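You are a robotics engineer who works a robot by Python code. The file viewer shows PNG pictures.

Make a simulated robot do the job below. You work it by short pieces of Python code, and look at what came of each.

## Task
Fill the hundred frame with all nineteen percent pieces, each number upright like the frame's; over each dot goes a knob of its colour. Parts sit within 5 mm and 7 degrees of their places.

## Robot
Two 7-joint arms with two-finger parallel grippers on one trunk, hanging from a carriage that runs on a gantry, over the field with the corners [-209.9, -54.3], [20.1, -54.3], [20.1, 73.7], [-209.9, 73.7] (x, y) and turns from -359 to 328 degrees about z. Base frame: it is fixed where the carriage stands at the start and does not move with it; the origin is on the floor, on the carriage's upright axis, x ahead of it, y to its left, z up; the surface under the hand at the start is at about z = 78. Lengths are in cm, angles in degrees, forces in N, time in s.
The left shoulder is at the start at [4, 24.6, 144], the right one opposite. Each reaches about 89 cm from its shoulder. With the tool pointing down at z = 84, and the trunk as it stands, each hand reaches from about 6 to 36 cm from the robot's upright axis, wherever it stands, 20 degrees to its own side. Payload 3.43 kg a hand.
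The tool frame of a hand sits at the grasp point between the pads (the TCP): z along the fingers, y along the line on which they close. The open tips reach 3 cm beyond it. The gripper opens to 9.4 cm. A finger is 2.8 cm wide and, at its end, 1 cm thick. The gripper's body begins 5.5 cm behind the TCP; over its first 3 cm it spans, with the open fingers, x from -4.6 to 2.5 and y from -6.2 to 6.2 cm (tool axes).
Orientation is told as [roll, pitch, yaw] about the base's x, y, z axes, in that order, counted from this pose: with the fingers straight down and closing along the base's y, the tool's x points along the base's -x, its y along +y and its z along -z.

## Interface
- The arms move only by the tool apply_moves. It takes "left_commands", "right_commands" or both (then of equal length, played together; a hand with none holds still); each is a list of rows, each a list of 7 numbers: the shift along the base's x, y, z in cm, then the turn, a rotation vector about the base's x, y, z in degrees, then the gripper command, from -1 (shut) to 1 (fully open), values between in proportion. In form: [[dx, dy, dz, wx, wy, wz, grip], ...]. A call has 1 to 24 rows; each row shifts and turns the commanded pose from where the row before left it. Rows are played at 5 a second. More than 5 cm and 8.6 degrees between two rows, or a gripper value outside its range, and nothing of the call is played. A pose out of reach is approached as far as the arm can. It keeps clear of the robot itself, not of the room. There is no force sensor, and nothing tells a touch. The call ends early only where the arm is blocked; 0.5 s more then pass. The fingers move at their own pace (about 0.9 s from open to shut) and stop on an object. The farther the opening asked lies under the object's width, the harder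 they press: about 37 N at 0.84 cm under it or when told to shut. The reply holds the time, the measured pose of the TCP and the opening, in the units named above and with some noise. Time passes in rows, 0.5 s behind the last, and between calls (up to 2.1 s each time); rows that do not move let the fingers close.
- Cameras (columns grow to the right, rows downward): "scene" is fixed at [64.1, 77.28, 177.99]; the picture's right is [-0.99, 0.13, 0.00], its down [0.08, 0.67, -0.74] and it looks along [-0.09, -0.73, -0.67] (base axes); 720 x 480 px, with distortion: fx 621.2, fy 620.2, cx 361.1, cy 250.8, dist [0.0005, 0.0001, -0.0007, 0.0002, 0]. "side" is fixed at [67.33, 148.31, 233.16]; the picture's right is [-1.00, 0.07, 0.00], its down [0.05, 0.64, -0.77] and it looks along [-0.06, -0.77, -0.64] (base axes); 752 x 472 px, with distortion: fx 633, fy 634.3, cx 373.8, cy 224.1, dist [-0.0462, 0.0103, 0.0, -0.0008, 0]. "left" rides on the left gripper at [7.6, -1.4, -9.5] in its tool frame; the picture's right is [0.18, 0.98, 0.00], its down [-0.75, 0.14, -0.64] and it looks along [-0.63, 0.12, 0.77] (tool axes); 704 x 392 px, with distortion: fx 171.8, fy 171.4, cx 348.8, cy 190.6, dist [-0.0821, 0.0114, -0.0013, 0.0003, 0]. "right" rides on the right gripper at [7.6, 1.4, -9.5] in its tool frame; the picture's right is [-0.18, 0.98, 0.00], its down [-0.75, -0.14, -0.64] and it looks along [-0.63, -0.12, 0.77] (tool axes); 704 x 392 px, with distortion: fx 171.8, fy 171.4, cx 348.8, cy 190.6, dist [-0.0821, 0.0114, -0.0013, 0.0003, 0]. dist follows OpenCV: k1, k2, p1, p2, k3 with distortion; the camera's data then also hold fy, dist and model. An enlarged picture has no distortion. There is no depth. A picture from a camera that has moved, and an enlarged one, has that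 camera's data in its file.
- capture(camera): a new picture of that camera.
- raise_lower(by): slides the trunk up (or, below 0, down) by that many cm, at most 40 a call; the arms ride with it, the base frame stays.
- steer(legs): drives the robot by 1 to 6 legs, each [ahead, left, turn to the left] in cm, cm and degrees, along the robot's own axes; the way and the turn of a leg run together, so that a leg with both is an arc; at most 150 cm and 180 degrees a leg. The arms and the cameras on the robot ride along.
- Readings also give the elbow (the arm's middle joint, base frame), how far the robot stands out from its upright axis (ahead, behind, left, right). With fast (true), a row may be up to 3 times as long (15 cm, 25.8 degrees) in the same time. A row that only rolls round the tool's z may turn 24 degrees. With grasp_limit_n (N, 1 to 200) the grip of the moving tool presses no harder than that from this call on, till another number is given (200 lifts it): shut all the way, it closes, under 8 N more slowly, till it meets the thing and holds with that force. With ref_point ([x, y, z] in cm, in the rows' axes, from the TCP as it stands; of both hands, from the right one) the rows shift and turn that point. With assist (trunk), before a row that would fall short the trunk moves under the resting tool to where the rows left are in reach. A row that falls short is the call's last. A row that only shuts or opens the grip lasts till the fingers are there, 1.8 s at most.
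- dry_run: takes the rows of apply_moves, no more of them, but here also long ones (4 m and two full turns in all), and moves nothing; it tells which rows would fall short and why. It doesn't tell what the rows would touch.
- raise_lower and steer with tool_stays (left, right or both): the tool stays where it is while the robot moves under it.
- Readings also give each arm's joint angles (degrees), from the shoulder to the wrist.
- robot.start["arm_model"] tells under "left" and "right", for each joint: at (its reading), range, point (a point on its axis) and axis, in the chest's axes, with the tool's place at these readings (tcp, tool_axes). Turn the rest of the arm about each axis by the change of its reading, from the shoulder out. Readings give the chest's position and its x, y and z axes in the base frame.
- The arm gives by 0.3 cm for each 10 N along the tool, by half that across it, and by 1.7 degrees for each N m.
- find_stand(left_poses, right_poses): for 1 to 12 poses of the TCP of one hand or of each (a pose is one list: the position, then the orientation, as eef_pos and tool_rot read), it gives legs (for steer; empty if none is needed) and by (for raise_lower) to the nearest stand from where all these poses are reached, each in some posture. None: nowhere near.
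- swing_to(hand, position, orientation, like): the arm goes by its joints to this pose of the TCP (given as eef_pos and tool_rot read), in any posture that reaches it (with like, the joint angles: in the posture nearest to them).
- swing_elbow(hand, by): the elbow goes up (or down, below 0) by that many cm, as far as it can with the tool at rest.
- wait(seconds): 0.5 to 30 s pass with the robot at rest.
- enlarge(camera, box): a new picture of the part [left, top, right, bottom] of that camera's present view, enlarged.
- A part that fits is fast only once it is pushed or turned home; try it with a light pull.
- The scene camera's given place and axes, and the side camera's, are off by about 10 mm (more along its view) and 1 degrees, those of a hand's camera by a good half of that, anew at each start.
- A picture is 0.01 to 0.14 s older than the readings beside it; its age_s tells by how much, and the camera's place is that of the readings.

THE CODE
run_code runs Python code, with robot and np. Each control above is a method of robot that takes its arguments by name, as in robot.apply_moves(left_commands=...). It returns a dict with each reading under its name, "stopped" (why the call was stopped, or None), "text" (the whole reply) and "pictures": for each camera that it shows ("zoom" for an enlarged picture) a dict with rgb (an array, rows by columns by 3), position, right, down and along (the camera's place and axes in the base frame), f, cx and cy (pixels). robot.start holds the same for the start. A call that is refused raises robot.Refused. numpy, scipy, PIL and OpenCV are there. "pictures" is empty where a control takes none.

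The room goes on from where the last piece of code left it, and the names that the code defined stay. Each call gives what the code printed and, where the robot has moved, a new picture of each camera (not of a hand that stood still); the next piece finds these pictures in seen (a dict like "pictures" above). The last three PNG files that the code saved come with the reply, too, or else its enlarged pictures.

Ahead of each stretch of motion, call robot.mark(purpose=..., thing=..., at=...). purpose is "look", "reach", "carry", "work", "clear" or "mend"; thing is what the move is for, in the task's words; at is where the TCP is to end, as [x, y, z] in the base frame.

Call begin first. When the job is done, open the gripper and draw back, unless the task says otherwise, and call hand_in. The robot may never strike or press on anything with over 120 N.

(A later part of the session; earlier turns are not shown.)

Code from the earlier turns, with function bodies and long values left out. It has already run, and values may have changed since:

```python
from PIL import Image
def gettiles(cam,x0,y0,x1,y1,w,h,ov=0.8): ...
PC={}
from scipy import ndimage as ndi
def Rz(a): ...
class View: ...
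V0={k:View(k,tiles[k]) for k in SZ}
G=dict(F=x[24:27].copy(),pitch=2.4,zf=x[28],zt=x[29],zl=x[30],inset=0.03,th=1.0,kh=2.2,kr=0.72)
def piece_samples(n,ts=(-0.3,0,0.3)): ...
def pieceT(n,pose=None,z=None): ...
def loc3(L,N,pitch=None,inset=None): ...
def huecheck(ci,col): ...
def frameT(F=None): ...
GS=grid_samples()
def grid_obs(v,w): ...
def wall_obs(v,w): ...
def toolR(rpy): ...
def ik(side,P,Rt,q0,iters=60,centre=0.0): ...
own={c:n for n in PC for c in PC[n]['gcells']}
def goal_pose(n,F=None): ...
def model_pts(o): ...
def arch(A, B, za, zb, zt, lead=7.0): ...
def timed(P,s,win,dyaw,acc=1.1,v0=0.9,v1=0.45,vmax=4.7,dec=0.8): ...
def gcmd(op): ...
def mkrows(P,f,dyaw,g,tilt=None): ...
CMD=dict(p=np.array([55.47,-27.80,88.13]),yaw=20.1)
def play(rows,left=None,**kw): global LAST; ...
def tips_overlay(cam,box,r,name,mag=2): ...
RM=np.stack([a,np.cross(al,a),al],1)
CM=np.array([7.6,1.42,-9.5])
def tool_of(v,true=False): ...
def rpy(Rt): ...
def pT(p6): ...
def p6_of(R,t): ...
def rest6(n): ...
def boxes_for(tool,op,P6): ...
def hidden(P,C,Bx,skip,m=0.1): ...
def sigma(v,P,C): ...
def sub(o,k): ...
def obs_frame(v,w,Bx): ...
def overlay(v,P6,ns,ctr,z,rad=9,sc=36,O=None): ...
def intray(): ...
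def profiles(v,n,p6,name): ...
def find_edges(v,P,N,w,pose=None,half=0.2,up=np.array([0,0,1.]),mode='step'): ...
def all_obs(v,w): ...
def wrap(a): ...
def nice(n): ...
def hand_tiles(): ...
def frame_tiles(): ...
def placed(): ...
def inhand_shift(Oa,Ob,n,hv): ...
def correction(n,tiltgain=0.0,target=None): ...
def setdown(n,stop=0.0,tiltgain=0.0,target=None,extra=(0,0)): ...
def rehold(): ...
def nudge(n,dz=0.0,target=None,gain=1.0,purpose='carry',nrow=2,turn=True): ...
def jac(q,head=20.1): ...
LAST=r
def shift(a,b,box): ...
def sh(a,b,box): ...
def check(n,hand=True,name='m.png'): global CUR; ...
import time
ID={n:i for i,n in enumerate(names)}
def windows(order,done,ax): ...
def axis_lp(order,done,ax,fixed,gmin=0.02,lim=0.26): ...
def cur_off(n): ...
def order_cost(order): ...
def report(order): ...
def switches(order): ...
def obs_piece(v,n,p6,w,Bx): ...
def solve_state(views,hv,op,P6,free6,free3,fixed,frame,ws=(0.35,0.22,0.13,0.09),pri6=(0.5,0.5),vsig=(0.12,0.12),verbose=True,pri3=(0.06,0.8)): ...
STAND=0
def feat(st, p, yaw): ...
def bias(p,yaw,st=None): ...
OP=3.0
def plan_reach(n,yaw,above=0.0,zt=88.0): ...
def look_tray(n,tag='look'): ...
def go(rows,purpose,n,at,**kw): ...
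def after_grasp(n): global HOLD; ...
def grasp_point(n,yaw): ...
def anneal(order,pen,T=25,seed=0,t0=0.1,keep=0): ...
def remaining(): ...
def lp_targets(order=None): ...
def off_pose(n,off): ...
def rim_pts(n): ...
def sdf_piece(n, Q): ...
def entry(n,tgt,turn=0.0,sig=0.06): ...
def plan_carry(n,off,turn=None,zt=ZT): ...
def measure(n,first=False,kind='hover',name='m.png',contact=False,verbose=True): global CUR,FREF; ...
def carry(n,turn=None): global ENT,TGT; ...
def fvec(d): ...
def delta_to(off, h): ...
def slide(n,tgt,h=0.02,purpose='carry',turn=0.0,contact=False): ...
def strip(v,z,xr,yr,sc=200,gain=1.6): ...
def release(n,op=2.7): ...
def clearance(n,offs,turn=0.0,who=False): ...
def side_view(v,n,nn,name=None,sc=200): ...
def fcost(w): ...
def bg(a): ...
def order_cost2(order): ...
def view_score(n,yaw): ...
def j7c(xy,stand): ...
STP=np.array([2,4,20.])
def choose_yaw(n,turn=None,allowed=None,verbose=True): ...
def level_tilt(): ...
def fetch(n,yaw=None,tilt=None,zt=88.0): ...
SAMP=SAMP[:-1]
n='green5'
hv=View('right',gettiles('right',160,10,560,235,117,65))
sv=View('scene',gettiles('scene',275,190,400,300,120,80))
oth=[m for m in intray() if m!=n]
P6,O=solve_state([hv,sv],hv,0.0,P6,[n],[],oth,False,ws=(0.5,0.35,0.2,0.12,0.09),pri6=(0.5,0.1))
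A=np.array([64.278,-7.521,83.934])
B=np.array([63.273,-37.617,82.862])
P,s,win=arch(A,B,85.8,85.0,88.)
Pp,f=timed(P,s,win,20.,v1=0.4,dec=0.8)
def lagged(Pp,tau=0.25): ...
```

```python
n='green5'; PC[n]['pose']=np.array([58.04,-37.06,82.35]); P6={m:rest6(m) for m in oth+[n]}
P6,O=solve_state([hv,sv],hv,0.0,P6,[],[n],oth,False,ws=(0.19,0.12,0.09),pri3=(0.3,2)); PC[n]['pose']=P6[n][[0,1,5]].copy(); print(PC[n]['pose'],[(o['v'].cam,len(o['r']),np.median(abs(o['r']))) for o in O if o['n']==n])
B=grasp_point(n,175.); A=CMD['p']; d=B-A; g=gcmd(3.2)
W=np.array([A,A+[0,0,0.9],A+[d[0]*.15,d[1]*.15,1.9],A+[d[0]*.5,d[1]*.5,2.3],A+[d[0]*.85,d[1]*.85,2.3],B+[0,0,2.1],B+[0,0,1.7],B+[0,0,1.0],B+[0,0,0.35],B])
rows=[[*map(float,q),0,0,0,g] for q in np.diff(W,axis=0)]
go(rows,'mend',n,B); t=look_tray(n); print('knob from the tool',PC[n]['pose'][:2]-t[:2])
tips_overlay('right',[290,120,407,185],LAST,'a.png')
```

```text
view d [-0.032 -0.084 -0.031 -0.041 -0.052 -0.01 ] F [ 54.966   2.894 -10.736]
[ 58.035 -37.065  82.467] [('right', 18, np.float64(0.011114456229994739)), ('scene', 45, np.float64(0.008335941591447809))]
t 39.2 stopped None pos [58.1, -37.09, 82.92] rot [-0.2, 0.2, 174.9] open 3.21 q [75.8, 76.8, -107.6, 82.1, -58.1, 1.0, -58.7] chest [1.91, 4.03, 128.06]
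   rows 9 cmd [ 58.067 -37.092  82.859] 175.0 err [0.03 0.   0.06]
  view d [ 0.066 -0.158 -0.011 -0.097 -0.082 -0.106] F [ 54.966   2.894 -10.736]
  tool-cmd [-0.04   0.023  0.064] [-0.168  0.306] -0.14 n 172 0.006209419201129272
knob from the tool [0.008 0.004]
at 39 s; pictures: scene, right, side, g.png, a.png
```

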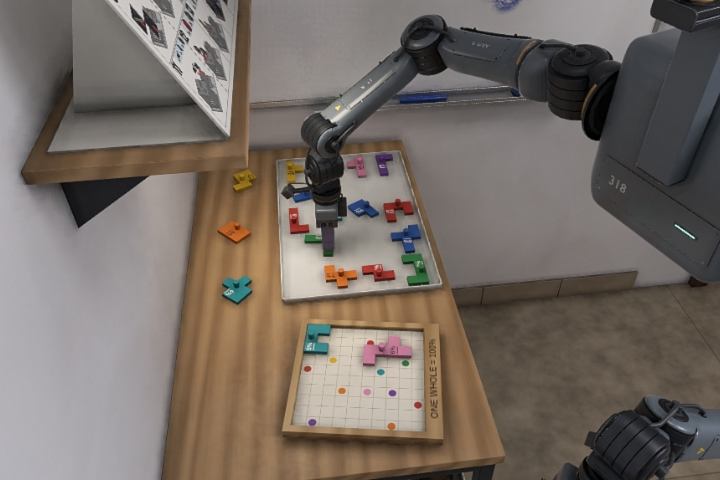

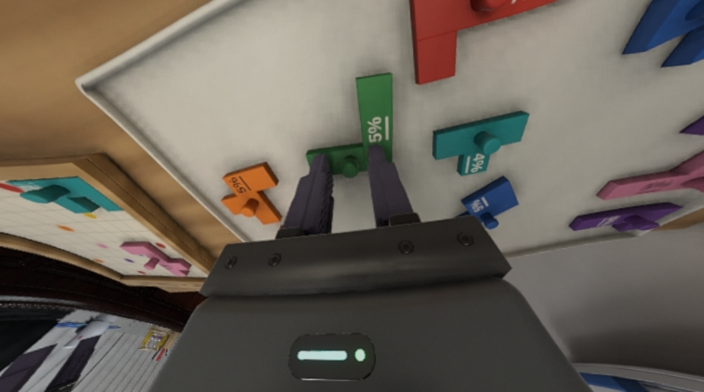

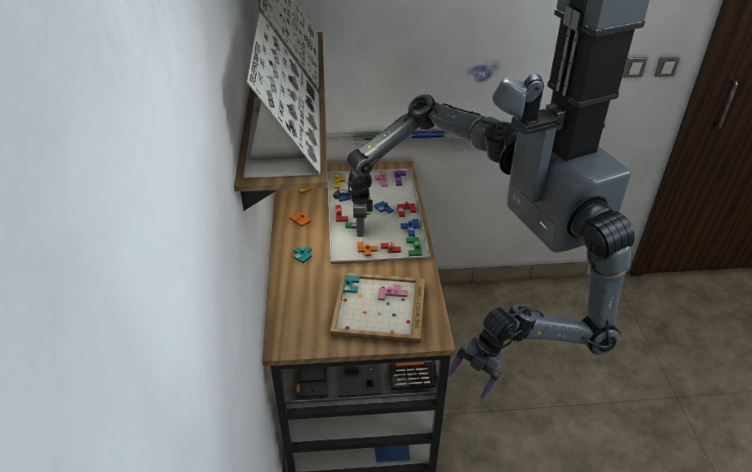

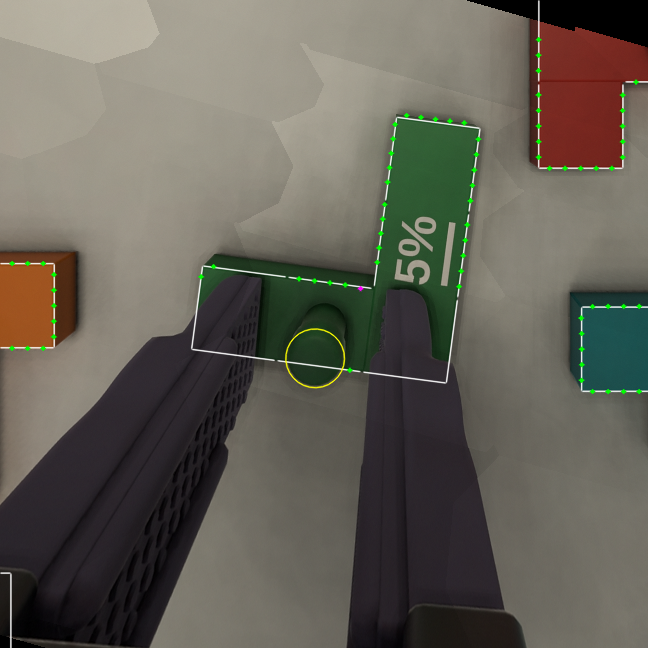

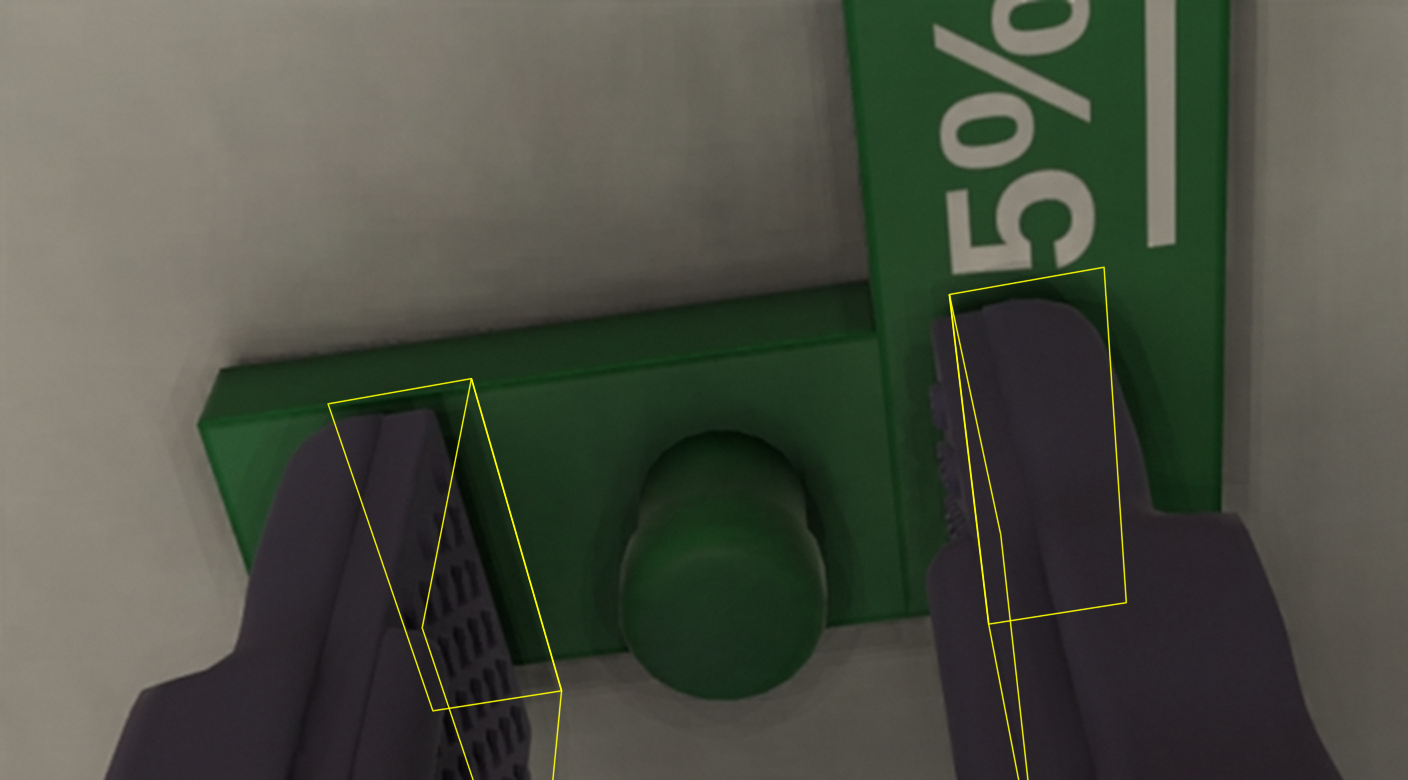

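```python
def close(n):
    robot.mark(purpose='reach',thing=nice(n),at=[round(float(a),2) for a in CMD['p']])
    play([[0,0,0,0,0,0,-1]])
    if not 1.1<LAST['right_opening']<1.45: raise RuntimeError('grasp missed')
    after_grasp(n)
close('green5')
```

```text
t 40.6 stopped None pos [58.1, -37.09, 82.92] rot [-0.2, 0.2, 174.9] open 1.23 q [75.8, 76.8, -107.6, 82.1, -58.1, 1.0, -58.7] chest [1.91, 4.03, 128.06]
   rows 1 cmd [ 58.067 -37.092  82.859] 175.0 err [0.03 0.   0.06]
  view d [ 0.067 -0.16  -0.013 -0.088 -0.084 -0.113] F [ 54.966   2.894 -10.736]
   green5 [ 58.051 -37.032  79.51    0.173   0.032  82.354] sd [0.006 0.007 0.011 0.121 0.177 0.077] [('right', 35, 0.004, 0), ('scene', 35, 0.004, 0)]
  moved by grasp [ 0.017  0.033  0.014  0.173  0.032 -0.113] in hand [-0.    -0.04   3.411] 
  tool-cmd [-0.038  0.011  0.061] [-0.171  0.309] -0.14 ref pts 146
at 41 s; pictures: scene, right, side, g.png
```

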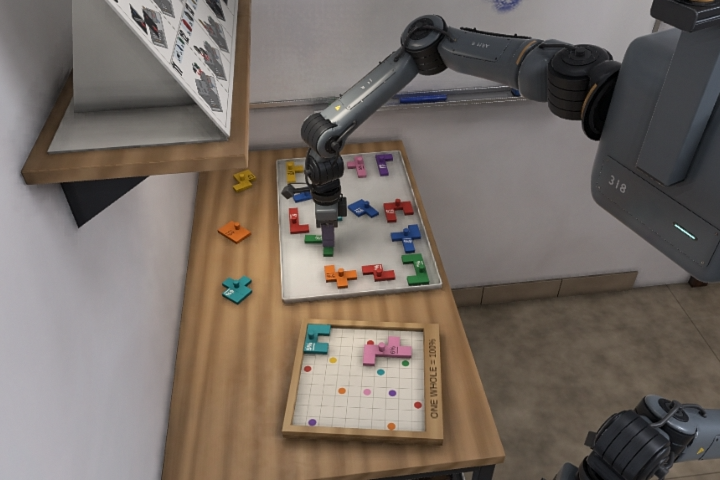

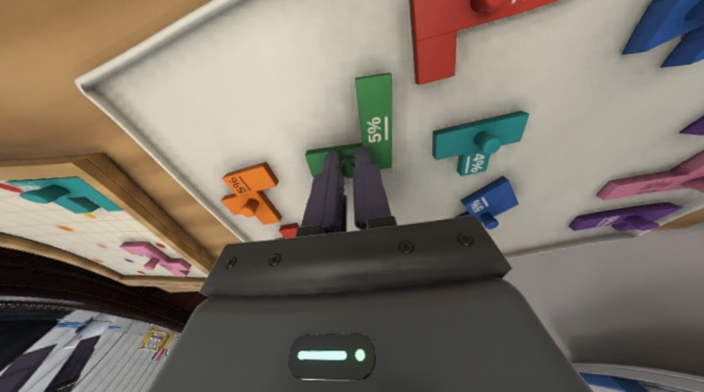

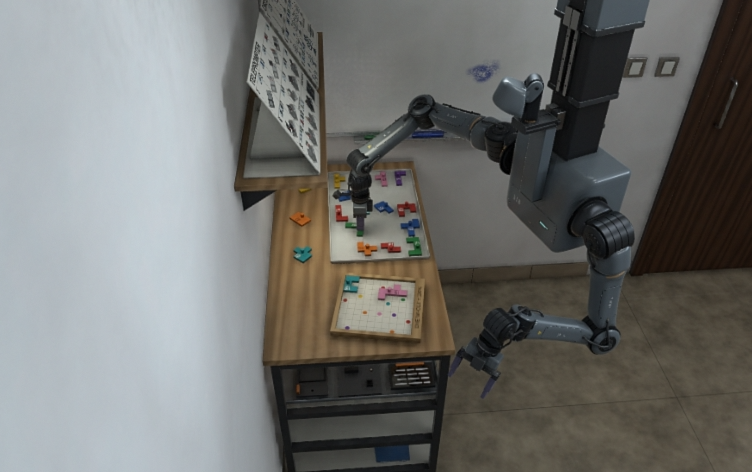

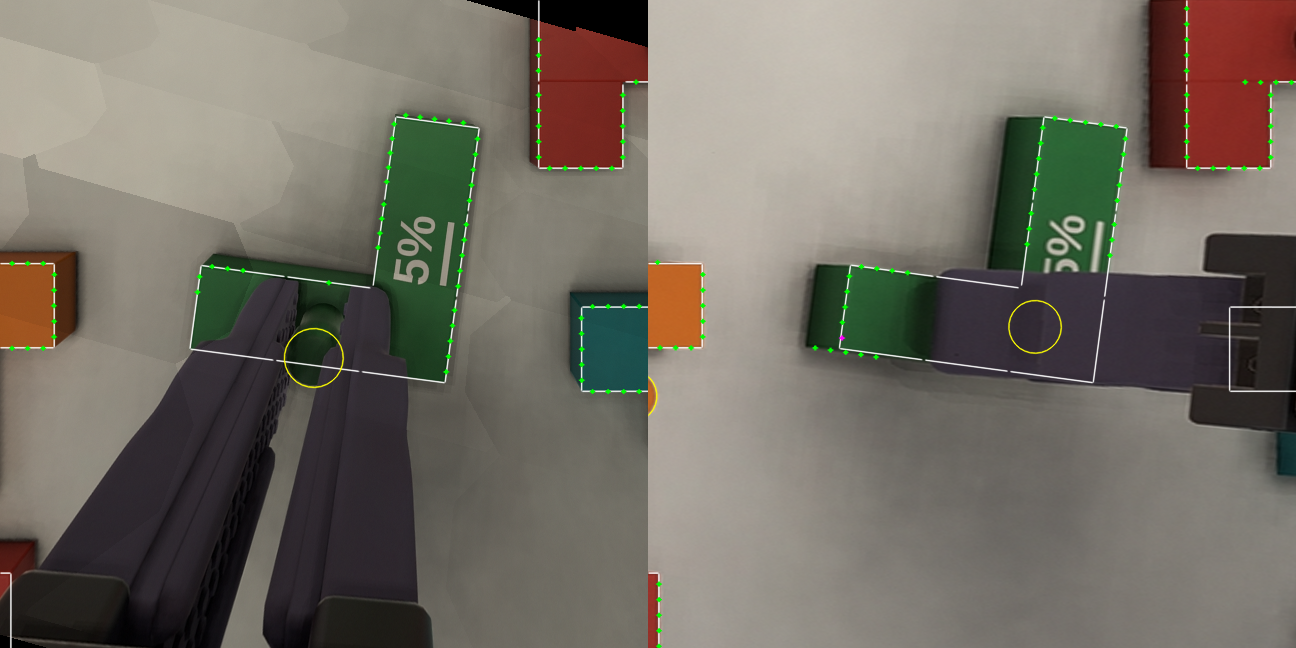

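```python
def timed(P,s,win,dyaw,acc=0.9,v0=0.9,v1=0.35,vmax=4.7,dec=0.8,vend=1.1,vstart=1.9):
    L=s[-1]; S=np.linspace(0,L,800); Pp=np.c_[[np.interp(S,s,P[:,i]) for i in range(3)]].T
    u=np.clip((S-win[0])/max(win[1]-win[0],1e-6),0,1); e=0.12
    g=np.minimum(1,np.minimum(u,1-u)/e); f=np.cumsum(g); f=f/f[-1]
    v=np.minimum(vmax,np.minimum(np.sqrt(v0**2+2*acc*S),np.sqrt(v1**2+2*dec*(L-S))))
    v=np.minimum(v,np.sqrt(vend**2+2*dec*np.maximum(win[1]-S,0))); v=np.minimum(v,np.sqrt(vstart**2+2*acc*1.2*np.maximum(S-win[0],0)))
    dt=np.maximum(np.diff(S)/v[1:],abs(dyaw)*np.diff(f)/8.4); T=np.r_[0,np.cumsum(dt)]; n=int(np.ceil(T[-1]))
    tt=np.linspace(0,T[-1],n+1)
    return np.c_[[np.interp(tt,T,Pp[:,i]) for i in range(3)]].T,np.interp(tt,T,f)
def lagcheck(Pp,f,dy,ups,downs,rad):
    Y=lagged(np.c_[Pp[:,:2],Pp[:,2]]); F_=lagged(np.c_[f,f,f])[:,0]*np.radians(abs(dy))*rad; A,B=Pp[0],Pp[-1]; out=[]
    for h in ups: i=np.where(Y[:,2]-A[2]>h)[0][0]; out.append(np.linalg.norm(Y[i,:2]-A[:2])+F_[i])
    for h in downs: i=np.where(Y[:,2]-B[2]>h)[0][-1]; out.append(np.linalg.norm(Y[i,:2]-B[:2])+F_[-1]-F_[i])
    return np.round(out,2)
HOV=1.7; ZT=90.0
def plan_carry(n,off,turn=None,zt=None):
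    gp=off_pose(n,off); p6=HOLD['p6']; dy=wrap(gp[2]-p6[5])
    if turn is not None and abs(turn-dy)>180: dy+=360*np.sign(turn-dy)
    off2=Rz(dy)@(p6[:3]-HOLD['tool'][0])
    B=np.r_[gp[:2],G['zf']+G['th']+HOV]-off2; B=B-bias(B,CMD['yaw']+dy)
    A=CMD['p']; P,s,win=arch(A,B,A[2]+3.8,B[2]+2.3,zt or ZT)
    Pp,f=timed(P,s,win,dy,vend=1.2); print('rows',len(Pp)-1,'lag',lagcheck(Pp,f,dy,(1.1,2.7),(0.9,),6))
    return mkrows(Pp,f,dy,-1.),B
def plan_reach(n,yaw,above=0.0,zt=88.3):
    A=CMD['p']; B=grasp_point(n,yaw)+[0,0,above]; dy=yaw-CMD['yaw']
    P,s,win=arch(A,B,A[2]+1.9,B[2]+3.0,zt)
    Pp,f=timed(P,s,win,dy,vend=1.15,vstart=1.6); print('rows',len(Pp)-1,'lag',lagcheck(Pp,f,dy,(1.3,),(1.25,),0))
    return mkrows(Pp,f,dy,gcmd(OP)),B
def go(rows,purpose,n,at,**kw):
    for i in range(0,len(rows),24):
        pass
    d=robot.dry_run(right_commands=rows[:24])
    if not d['text'].startswith('every row'): print(d['text']); raise RuntimeError('not in reach')
    robot.mark(purpose=purpose,thing=nice(n),at=[round(float(a),2) for a in at])
    for i in range(0,len(rows),24): r=play(rows[i:i+24],**kw)
    return r
GM=0.035
def lp_targets(order=None):
    order=remaining() if order is None else order; done=placed(); X=[]
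    for ax in (0,1):
        for gm in (GM,0.02,0.0,-0.02,-0.05,-0.1):
            x=axis_lp(order,done,ax,{ID[n]:round(float(cur_off(n)[ax]),3) for n in done},gmin=gm)[1]
            if x is not None: break
        if gm<GM: print('  LP axis',ax,'needs gap',gm)
        X.append(x)
    return {n:np.array([X[0][ID[n]],X[1][ID[n]]]) for n in order}
def entry(n,tgt,turn=0.0,sig=0.03):
    g=np.arange(-0.4,0.4001,0.01); X,Y=np.meshgrid(g,g,indexing='ij'); C=clearance(n,np.c_[X.ravel(),Y.ravel()],turn).reshape(X.shape)
    Pr=ndi.gaussian_filter(np.clip(C/0.01+0.5,0,1),sig/0.01,mode='constant'); sc=Pr-0.6*np.hypot(X-tgt[0],Y-tgt[1]); i=np.unravel_index(sc.argmax(),sc.shape)
    return np.array([X[i],Y[i]]),float(Pr[i]),float(C[i])
carry('green5')
```

```text
target [-0.063 -0.029] entry [-0.02  0.  ] p 0.992 clear 0.078
rows 19 lag [0.   0.09 0.28]
t 44.9 stopped None pos [46.04, 1.03, 85.6] rot [-0.1, -0.1, 82.0] open 1.23 q [81.0, 38.2, -108.2, 108.4, -69.3, -14.2, 96.9] chest [2.09, 4.17, 128.05]
   rows 19 cmd [46.041  0.953 85.54 ] 81.91 err [-0.    0.08  0.06]
  view d [-0.013 -0.044  0.027  0.158  0.131  0.045] F [ 54.965   2.892 -10.744]
   green5 [ 46.041   0.912  82.25    0.447  -0.087 -10.408] sd [0.006 0.009 0.014 0.288 0.241 0.087] [('right', 35, 0.004, 0), ('scene', 29, 0.006, 3)]
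  shifted pink6 [ 0.045 -0.007] -0.14
  slip in hand [ 0.017 -0.001  0.036 -0.013  0.066  0.154]
  tool-cmd [-0.036 -0.067  0.109] bias [-0.066 -0.002  0.045] [ 0.06 -0.19] 0.09
  OFF [ 0.002 -0.009] turn 0.34 height 1.775 tilt [ 0.45 -0.09] gaps {'near': 0.093, 'pink6': 0.059}
at 45 s; pictures: scene, right, side, m.png
```

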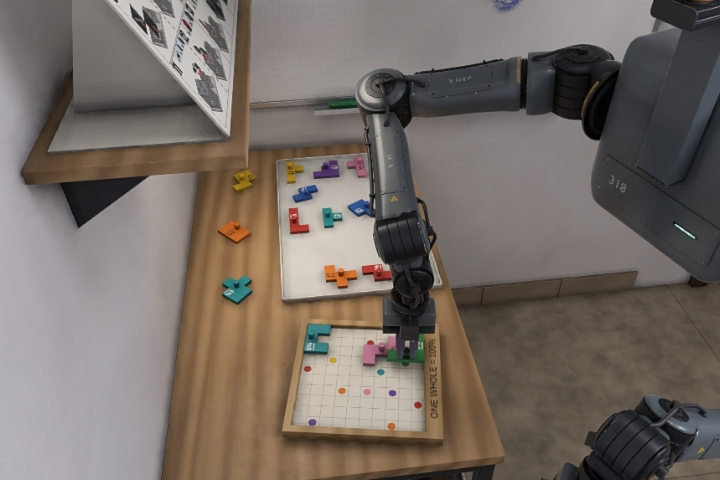

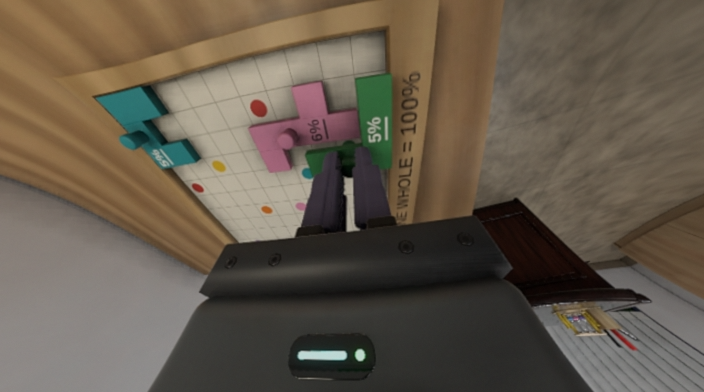

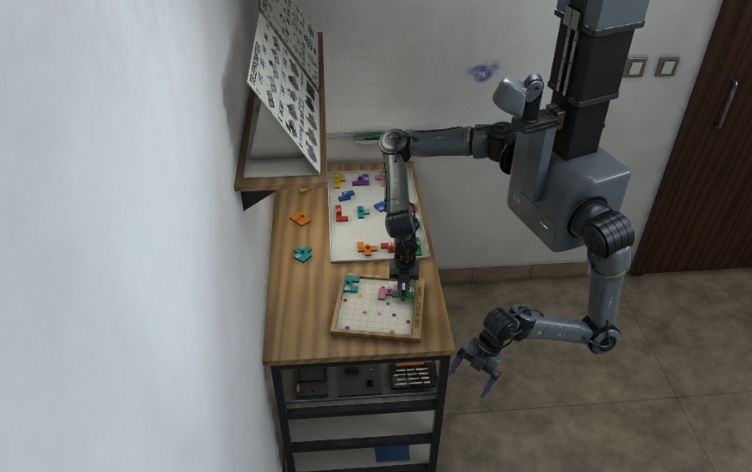

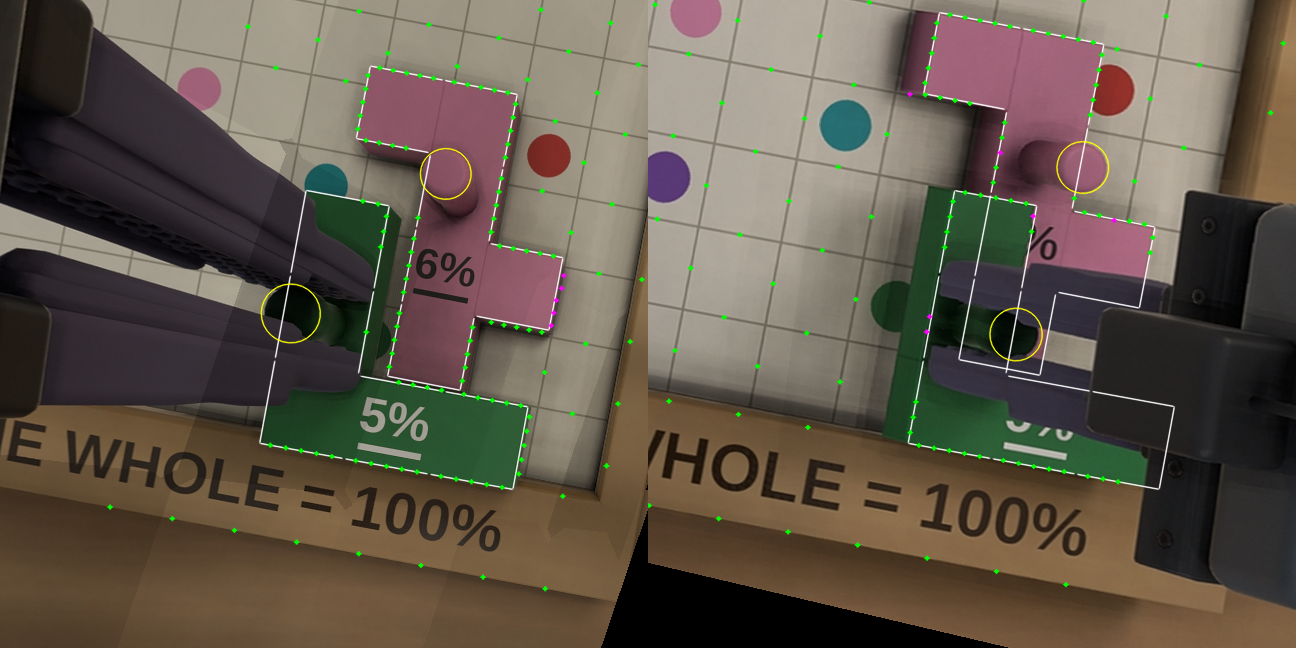

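```python
hv,sv=CUR['hv'],CUR['sv']; d0=hv.d.copy(); F0=G['F'].copy(); print({m:(cur_off(m),PC[m]['pose'][2]) for m in placed()})
for vs in ([hv,sv],[hv]):
    P6,O=solve_state(vs,hv,1.23,CUR['P6'],['pink6','teal5'],[],[],True,ws=(0.1,0.08),pri6=(0.15,0.1))
    for o in O:
        if o['n']=='pink6' and len(vs)==2:
            for nn in ((1,0),(-1,0),(0,1),(0,-1)):
                k=(o['N']==nn).all(1); print('     ',o['v'].cam,nn,o['th'][k].round(0)[::3],o['r'][k].round(3))
hv.d=d0; G['F']=F0
Image.fromarray(np.hstack([profiles(hv,'pink6',rest6('pink6'),''),profiles(sv,'pink6',rest6('pink6'),'')])).resize((1080,1120)).save('a.png')
```

```text
{'pink6': (array([ 0.063, -0.034]), np.float64(-10.929284655850754)), 'teal5': (array([ 0.069, -0.056]), np.float64(-10.811034480172559))}
  view d [-0.026 -0.012  0.031  0.064  0.073  0.068] F [ 54.967   2.893 -10.728]
   pink6 [ 50.363  -2.369  80.49    0.04   -0.011 -10.866] sd [0.005 0.006 0.008 0.087 0.079 0.067] [('right', 60, 0.009, 2), ('scene', 38, 0.003, 2)]
   teal5 [ 64.061  -7.418  80.513   0.061  -0.022 -10.734] sd [0.005 0.008 0.008 0.072 0.081 0.105] [('right', 49, 0.004, 0), ('scene', 59, 0.008, 2)]
      right (1, 0) [-33. -33. -18. -18. -33.] [-0.002 -0.002 -0.002 -0.002 -0.004 -0.01  -0.012 -0.012 -0.016 -0.02  -0.005 -0.005  0.004  0.004  0.005]
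      right (-1, 0) [26. 26.  9.] [ 0.001 -0.    -0.     0.    -0.026 -0.02  -0.026 -0.018 -0.023]
      right (0, 1) [-30. -30. -23. -23. -23. -23.] [ 0.005  0.003  0.009  0.005  0.005  0.006  0.007  0.006  0.004 -0.006 -0.001  0.008  0.007  0.005  0.003  0.006]
      right (0, -1) [15. 15.  5.  5. 15. 15. 15.] [ 0.017  0.018  0.018  0.014  0.014 -0.036 -0.035 -0.033  0.061  0.06   0.01   0.02   0.01   0.016  0.009  0.012  0.011  0.013  0.011  0.01 ]
      scene (1, 0) [-3. -3. -0. -0. -3.] [-0.001  0.    -0.001  0.001 -0.002  0.021  0.024 -0.037  0.026  0.028 -0.003 -0.002 -0.     0.001  0.003]
      scene (-1, 0) [2. 2.] [ 0.056 -0.011 -0.013 -0.012 -0.005]
      scene (0, 1) [38. 38. 39. 39.] [ 0.016  0.01  -0.002  0.011  0.023  0.    -0.007 -0.042  0.001 -0.004]
      scene (0, -1) [-40. -40. -40.] [ 0.001  0.002 -0.007  0.003  0.002  0.005  0.002  0.002]
  view d [-0.035 -0.007  0.028  0.059  0.052  0.043] F [ 54.971   2.893 -10.756]
   pink6 [ 50.32   -2.389  80.555   0.003   0.049 -10.88 ] sd [0.032 0.03  0.024 0.095 0.089 0.1  ] [('right', 60, 0.005, 7)]
   teal5 [ 64.075  -7.423  80.506   0.018  -0.028 -10.736] sd [0.045 0.032 0.026 0.092 0.086 0.2  ] [('right', 49, 0.003, 0)]
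at 45 s; pictures: a.png
```

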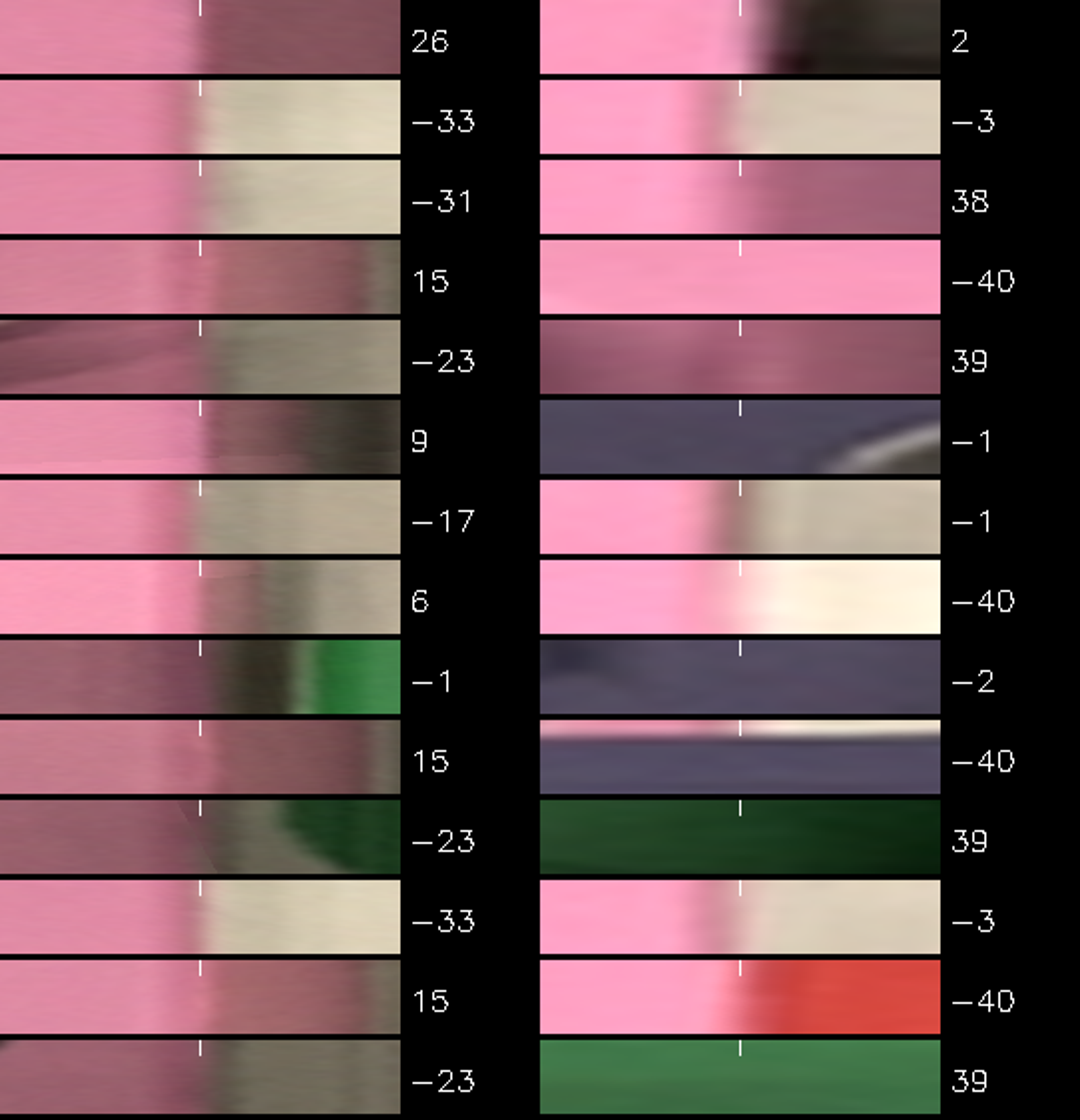

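```python
SS=np.arange(-0.32,0.3201,0.01)
def edge_profiles(v,n,p6,Bx):
    R,t=pT(p6)
    if 'S5' not in PC[n]:
        L,N,K=piece_samples(n,(-0.36,-0.18,0,0.18,0.36)); PC[n]['S5']=(L,N,K,np.round(L+0.5*N))
    L,N,K,cell=PC[n]['S5']; Pl,Nl=loc3(L,N); P=Pl@R.T+t; Nw=Nl@R.T; pose=v.pose(); C=pose[1]
    th=np.degrees(np.arctan2(((C-P)*Nw).sum(1),(C-P)@R[:,2]))
    ok=~hidden(P,C,Bx,(n,'s') if v.cam=='right' else (n,),0.17)&(v.margin(v.nproj(P,pose)).max(0)>3)&(abs(th)<62)
    if ok.sum()<1: return None
    P,Nw,th,K=P[ok],Nw[ok],th[ok],K[ok]; Tn=np.cross(R[:,2],Nw); a=np.linspace(-.18,.18,9)
    Q=P[:,None,None]+Nw[:,None,None]*SS[None,None,:,None]+Tn[:,None,None]*a[None,:,None,None]
    im,ok=v.sample(v.nproj(Q,pose).reshape(len(P),-1,2),True); ok=ok.all(1); im=im.reshape(len(P),9,len(SS),3).mean(1)
    ok&=huecheck(im[:,16:20].mean(1),PC[n]['col'])|huecheck(im[:,2:6].mean(1),PC[n]['col'])
    if ok.sum()<1: return None
    g=np.linalg.norm(ndi.gaussian_filter1d(im,1.5,axis=1,order=1),axis=2)/0.01
    g=g/(g[:,17:48].max(1,keepdims=True)+60); g=np.minimum(g,1)
    T=g+0.25*np.roll(g,6,axis=1)-0.25*np.roll(g,-6,axis=1)*(th<0)[:,None]
    wgt=np.where((th>0)&(th<9),0.4,np.where(th>0,0.7,1))*np.minimum(1,0.012/sigma(v,P,C))
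    d=P-C; m=Nw-R[:,2]*((d*Nw).sum(1)/(d@R[:,2]))[:,None]
    return dict(T=T[ok]*wgt[ok,None],m=m[ok],P=P[ok]-t)
def snap(n,views,p6,Bx,rng_=0.12,zr=0.0,prior=0.15,ar=0.9):
    E=[e for e in (edge_profiles(v,n,p6,Bx) for v in views) if e]
    if not E: return p6
    T=np.vstack([e['T'] for e in E]); m=np.vstack([e['m'] for e in E]); P=np.vstack([e['P'] for e in E])
    if len(T)<8: return p6
    gx=np.arange(-rng_,rng_+1e-6,0.01); Gd=np.stack(np.meshgrid(gx,gx,np.arange(-zr,zr+1e-6,0.02) if zr else [0.],np.arange(-ar,ar+.01,0.15),indexing='ij'),-1).reshape(-1,4)
    J=np.c_[m,np.cross(P,m)[:,2]*np.pi/180]; sc=np.zeros(len(Gd))
    for i in range(len(T)): sc+=np.interp(Gd@J[i],SS,T[i])
    sc-=0.5*((Gd[:,:3]/prior)**2).sum(1)+0.5*(Gd[:,3]/(prior*8))**2
    b=Gd[sc.argmax()]; return p6+np.r_[b[:3],0,0,b[3]]
def measure(n,kind='hover',name='m.png',contact=False,verbose=True,reuse=False,wide=0.14):
    global CUR
    hv,sv=(CUR['hv'],CUR['sv']) if reuse else (hand_tiles(),frame_tiles())
    pl=[m for m in placed() if m!=n]; P6={m:rest6(m) for m in pl}; held=PC[n].get('held'); op=LAST['right_opening']
    def guess():
        if not held: return rest6(n)
        t,Rt=tool_of(hv,True); return p6_of(Rt@HOLD['R'],t+Rt@HOLD['t'])
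    if not reuse: hv.d=np.r_[(CMD['p']+bias(CMD['p'],CMD['yaw'])-tool_of(hv)[0])*0.7,0,0,0]
    P6[n]=guess(); F0=G['F'].copy()
    solve_state([hv,sv],hv,op,P6,[],[],pl,True,ws=(0.19,0.13,0.08),verbose=False)
    P6[n]=guess(); pred=P6[n].copy()
    Bx=boxes_for(tool_of(hv,True),op,P6)
    for m in pl: P6[m]=snap(m,[hv,sv],P6[m],Bx,0.1,0,0.03)
    P6[n]=snap(n,[hv,sv],P6[n],Bx,wide,0.12,0.06 if held else 0.08)
    P6,O=solve_state([hv,sv],hv,op,P6,[n],pl,[],True,ws=(0.055,0.04),pri6=(0.05,0.3),pri3=(0.02,0.3),verbose=verbose)
    t,Rt=tool_of(hv,True); Rf=Rz(G['F'][2])[:2,:2]
    if abs(G['F']-F0)[:2].max()>0.015: print('  frame moved',G['F']-F0)
    for m in pl:
        mv=P6[m][[0,1,5]]-PC[m]['pose']
        if abs(mv[:2]).max()>0.02 or abs(mv[2])>0.35: print('  shifted',m,mv[:2]@Rf,round(mv[2],2))
        PC[m]['pose']=P6[m][[0,1,5]].copy()
    off=(P6[n][:2]-off_pose(n,np.zeros(2))[:2])@Rf; turn=wrap(P6[n][5]-G['F'][2]); hgt=P6[n][2]-G['zf']-G['th']
    if held: print('  slip in hand',P6[n]-pred)
    print('  tool-cmd',t-CMD['p'],'bias',bias(CMD['p'],CMD['yaw']),rpy(Rt)[:2].round(2),round(wrap(rpy(Rt)[2]-CMD['yaw']),2))
    print('  OFF',off,'turn',round(turn,2),'height',round(hgt,3),'tilt',P6[n][3:5].round(2),'gaps',clearance(n,off,turn,True))
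    CUR=dict(n=n,p6=P6[n],tool=(t,Rt),hv=hv,sv=sv,O=O,P6=P6,cmd=CMD['p'].copy(),yaw=CMD['yaw'],off=off,turn=turn,h=hgt)
    if kind!='again' and not contact and not reuse: SAMP.append((STAND,CMD['p'].copy(),CMD['yaw'],t-CMD['p'],bool(held and hgt<0.06)))
    if held: rehold()
    else: PC[n]['pose']=P6[n][[0,1,5]].copy()
    Image.fromarray(np.hstack([overlay(v,P6,P6,P6[n],P6[n][2],O=O) for v in (hv,sv)])).save(name)
G['th']=0.965
PC['pink6']['pose']=np.array([50.306,-2.356,-10.9])   # start from the wrong fit, as a test
t0=time.time(); measure('green5',reuse=True); print(time.time()-t0,{m:(cur_off(m),round(wrap(PC[m]['pose'][2]-G['F'][2]),2)) for m in placed()})
```

```text
view d [-0.02  -0.021  0.029  0.11   0.103  0.035] F [ 54.966   2.892 -10.738]
   green5 [ 46.048   0.95   82.241   0.302  -0.072 -10.426] sd [0.006 0.009 0.012 0.252 0.203 0.086] [('right', 36, 0.003, 1), ('scene', 29, 0.004, 0)]
  shifted pink6 [ 0.057 -0.002] -0.01
  slip in hand [ 0.01   0.022 -0.004 -0.076  0.062  0.016]
  tool-cmd [-0.036 -0.052  0.107] bias [-0.054 -0.028  0.06 ] [ 0.02 -0.14] 0.08
  OFF [-0.    0.03] turn 0.31 height 1.75 tilt [ 0.3  -0.07] gaps {'near': 0.091, 'pink6': 0.092}
4.357321739196777 {'pink6': (array([ 0.056, -0.027]), np.float64(-0.17)), 'teal5': (array([ 0.065, -0.047]), np.float64(-0.05))}
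at 45 s; pictures: m.png
```

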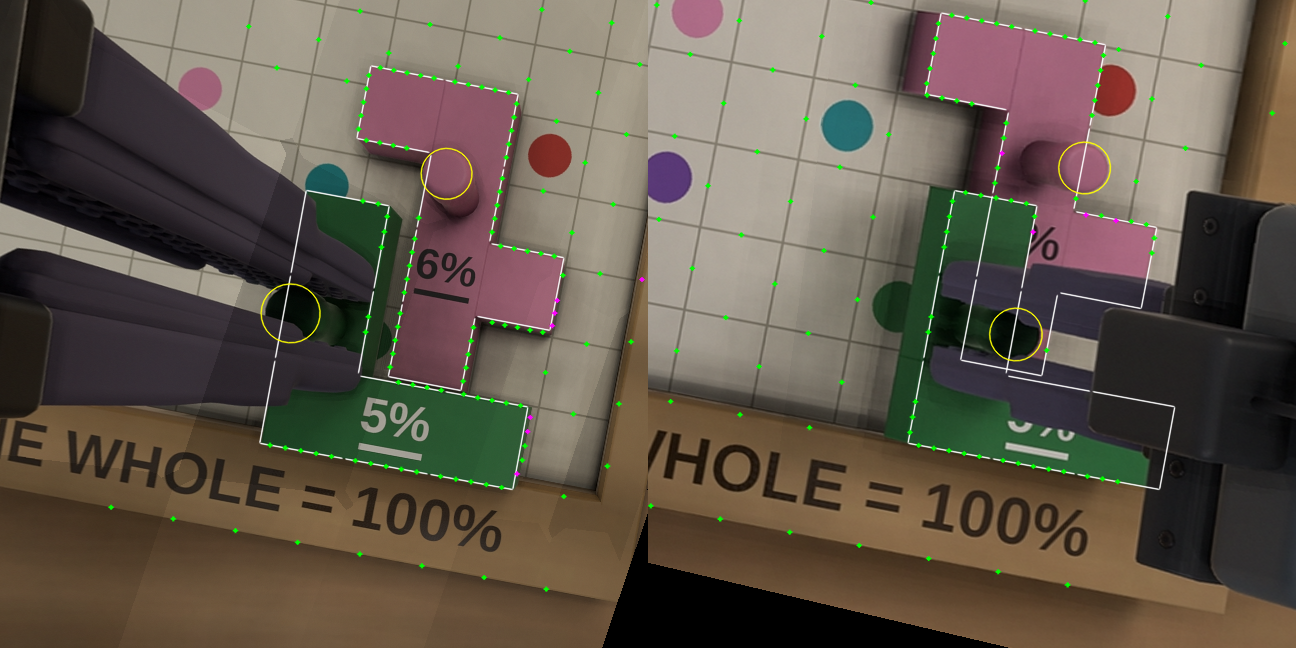

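```python
def obs_frame(v,w,Bx):
    out=[]; C=v.pose()[1]; w=max(w,0.08)
    for o in (grid_obs(v,w),wall_obs(v,w)):
        if len(o['L'])==0: continue
        P,Nw=model_pts(o); k=~hidden(P,C,Bx,('s',) if v.cam=='right' else (),0.45)
        if o['n']=='grid':
            occ=[c for n in PC if PC[n].get('placed') for c in PC[n]['gcells']]
            if occ:
                oc=np.array([[4.5-r,4.5-c] for r,c in occ]); k&=np.abs(o['L'][:,None]-oc[None]).max(2).min(1)>0.6
            o['sig']=sigma(v,P,C)*0.45
        else:
            th=np.degrees(np.arctan2(((C-P)*Nw).sum(1),(C-P)[:,2]))
            if v.cam=='right': k&=(o['K']>0)&(abs(th)<45)
            o['sig']=sigma(v,P,C)*1.8
        if k.sum(): out.append(sub(o,k))
    return out
measure('green5',reuse=True)
def step(n,off,h,turn=True,purpose='carry',contact=False):
    d=np.r_[fvec(np.asarray(off)-CUR['off']),h-CUR['h']]; w=-CUR['turn'] if turn and abs(CUR['turn'])>0.2 else 0.; print('step',d,round(w,2))
    rows=[[d[0]*a,d[1]*a,d[2]*b,0,0,w*a,-1] for a,b in ((0.6,0.3),(0.4,0.4),(0,0.3))]
    go([[float(a) for a in q] for q in rows],purpose,n,CMD['p']+d); measure(n,contact=contact)
TGT=lp_targets()['green5']; ENT,pr,cl=entry('green5',TGT); print(TGT,ENT,pr,cl)
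step('green5',ENT,1.15)
```

```text
view d [-0.021 -0.01   0.029  0.095  0.092  0.04 ] F [ 54.967   2.893 -10.734]
   green5 [ 46.044   0.946  82.24    0.111  -0.103 -10.36 ] sd [0.006 0.008 0.012 0.241 0.208 0.082] [('right', 36, 0.006, 0), ('scene', 29, 0.004, 0)]
  slip in hand [-0.001 -0.007 -0.002 -0.185 -0.024  0.052]
  tool-cmd [-0.037 -0.043  0.105] bias [-0.054 -0.028  0.06 ] [ 0.01 -0.13] 0.08
  OFF [-0.004  0.026] turn 0.37 height 1.75 tilt [ 0.11 -0.1 ] gaps {'near': 0.087, 'pink6': 0.081}
[-0.063 -0.022] [-0.02  0.02] 0.9919404029568775 0.0779999999999994
step [-0.017 -0.002 -0.6  ] -0.37
t 45.9 stopped None pos [45.97, 0.91, 85.06] rot [-0.1, -0.1, 81.6] open 1.23 q [80.2, 38.0, -108.4, 107.8, -68.7, -14.7, 96.9] chest [2.09, 4.17, 128.05]
   rows 3 cmd [46.024  0.95  84.941] 81.54 err [-0.05 -0.04  0.12]
  view d [ 0.077 -0.106  0.084  0.114  0.049  0.012] F [ 54.967   2.893 -10.734]
   green5 [ 45.973   0.908  81.571   0.264  -0.032 -10.987] sd [0.005 0.007 0.012 0.239 0.211 0.081] [('right', 36, 0.004, 0), ('scene', 29, 0.005, 2)]
  slip in hand [-0.005 -0.023 -0.011  0.184  0.054 -0.128]
  tool-cmd [-0.089 -0.054  0.045] bias [-0.054 -0.028  0.06 ] [ 0.02 -0.09] -0.04
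  OFF [-0.067 -0.025] turn -0.25 height 1.08 tilt [ 0.26 -0.03] gaps {'near': 0.005, 'pink6': 0.039}
at 46 s; pictures: scene, right, side, m.png
```

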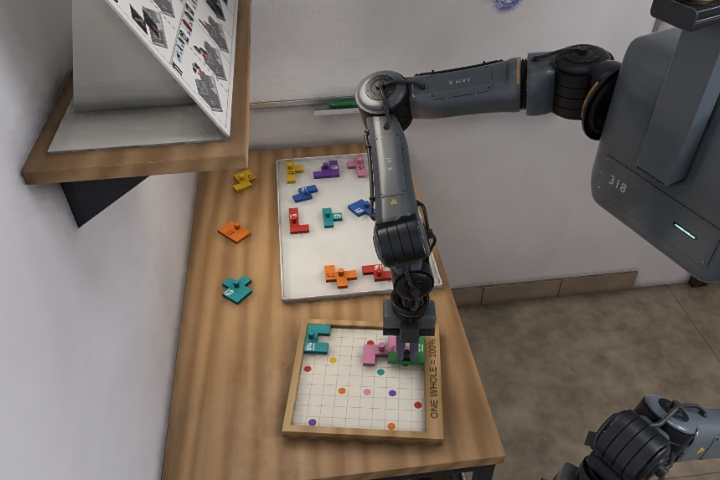

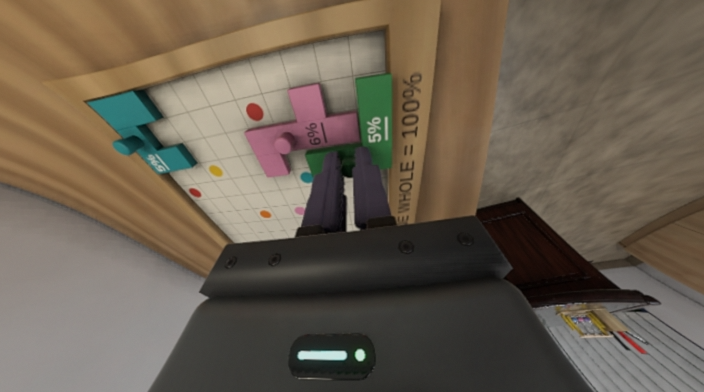

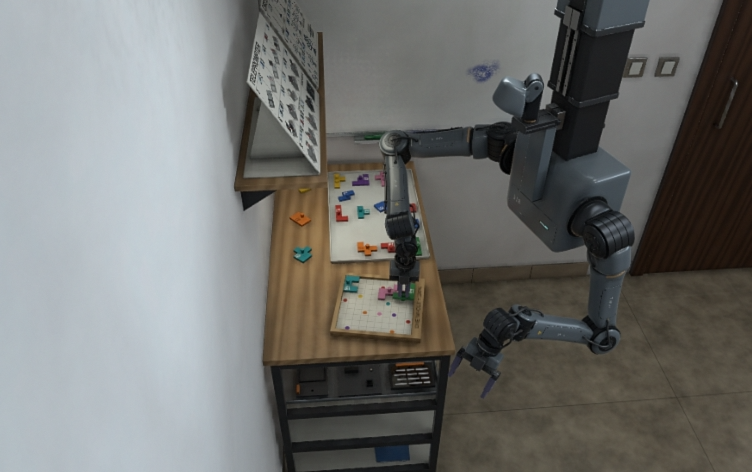

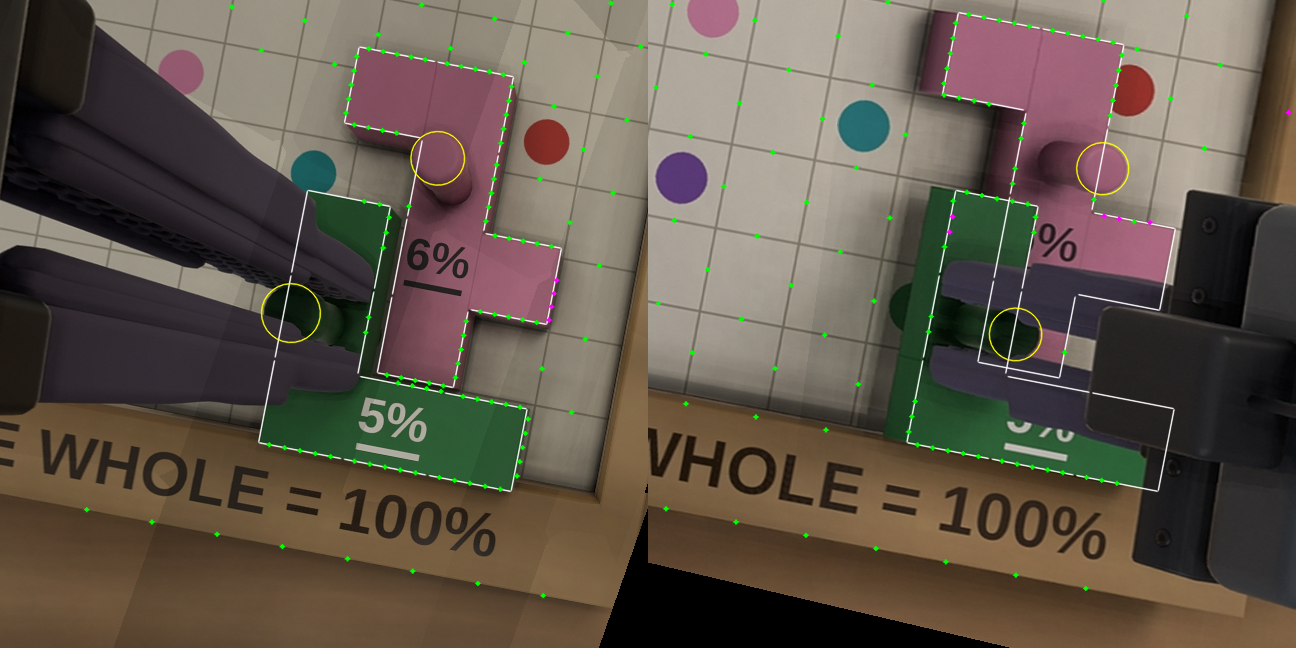

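```python
def down(n,h=0.02,purpose='carry'):
    dz=h-CUR['h']; rows=[[0,0,float(dz*a),0,0,0,-1] for a in (0.17,0.28,0.35,0.2)]
    go(rows,purpose,n,CMD['p']+[0,0,dz]); measure(n,contact=True)
down('green5')
```

```text
t 47.1 stopped None pos [46.11, 0.88, 83.84] rot [0.0, -0.1, 81.6] open 1.23 q [79.0, 37.7, -108.8, 106.5, -67.6, -15.4, 95.8] chest [2.1, 4.17, 128.06]
   rows 4 cmd [46.024  0.95  83.881] 81.54 err [ 0.09 -0.07 -0.04]
  view d [-0.047 -0.131  0.06  -0.034  0.082 -0.048] F [ 54.967   2.893 -10.734]
   green5 [ 46.001   0.856  80.511   0.067  -0.067 -10.926] sd [0.005 0.007 0.011 0.238 0.203 0.079] [('right', 32, 0.003, 0), ('scene', 28, 0.006, 1)]
  slip in hand [-0.019 -0.045  0.006 -0.209 -0.048  0.094]
  tool-cmd [-0.041 -0.059  0.041] bias [-0.064 -0.035  0.057] [ 0.04 -0.1 ] -0.08
  OFF [-0.03  -0.071] turn -0.19 height 0.02 tilt [ 0.07 -0.07] gaps {'near': 0.048, 'pink6': -0.004}
at 47 s; pictures: scene, right, side, m.png
```

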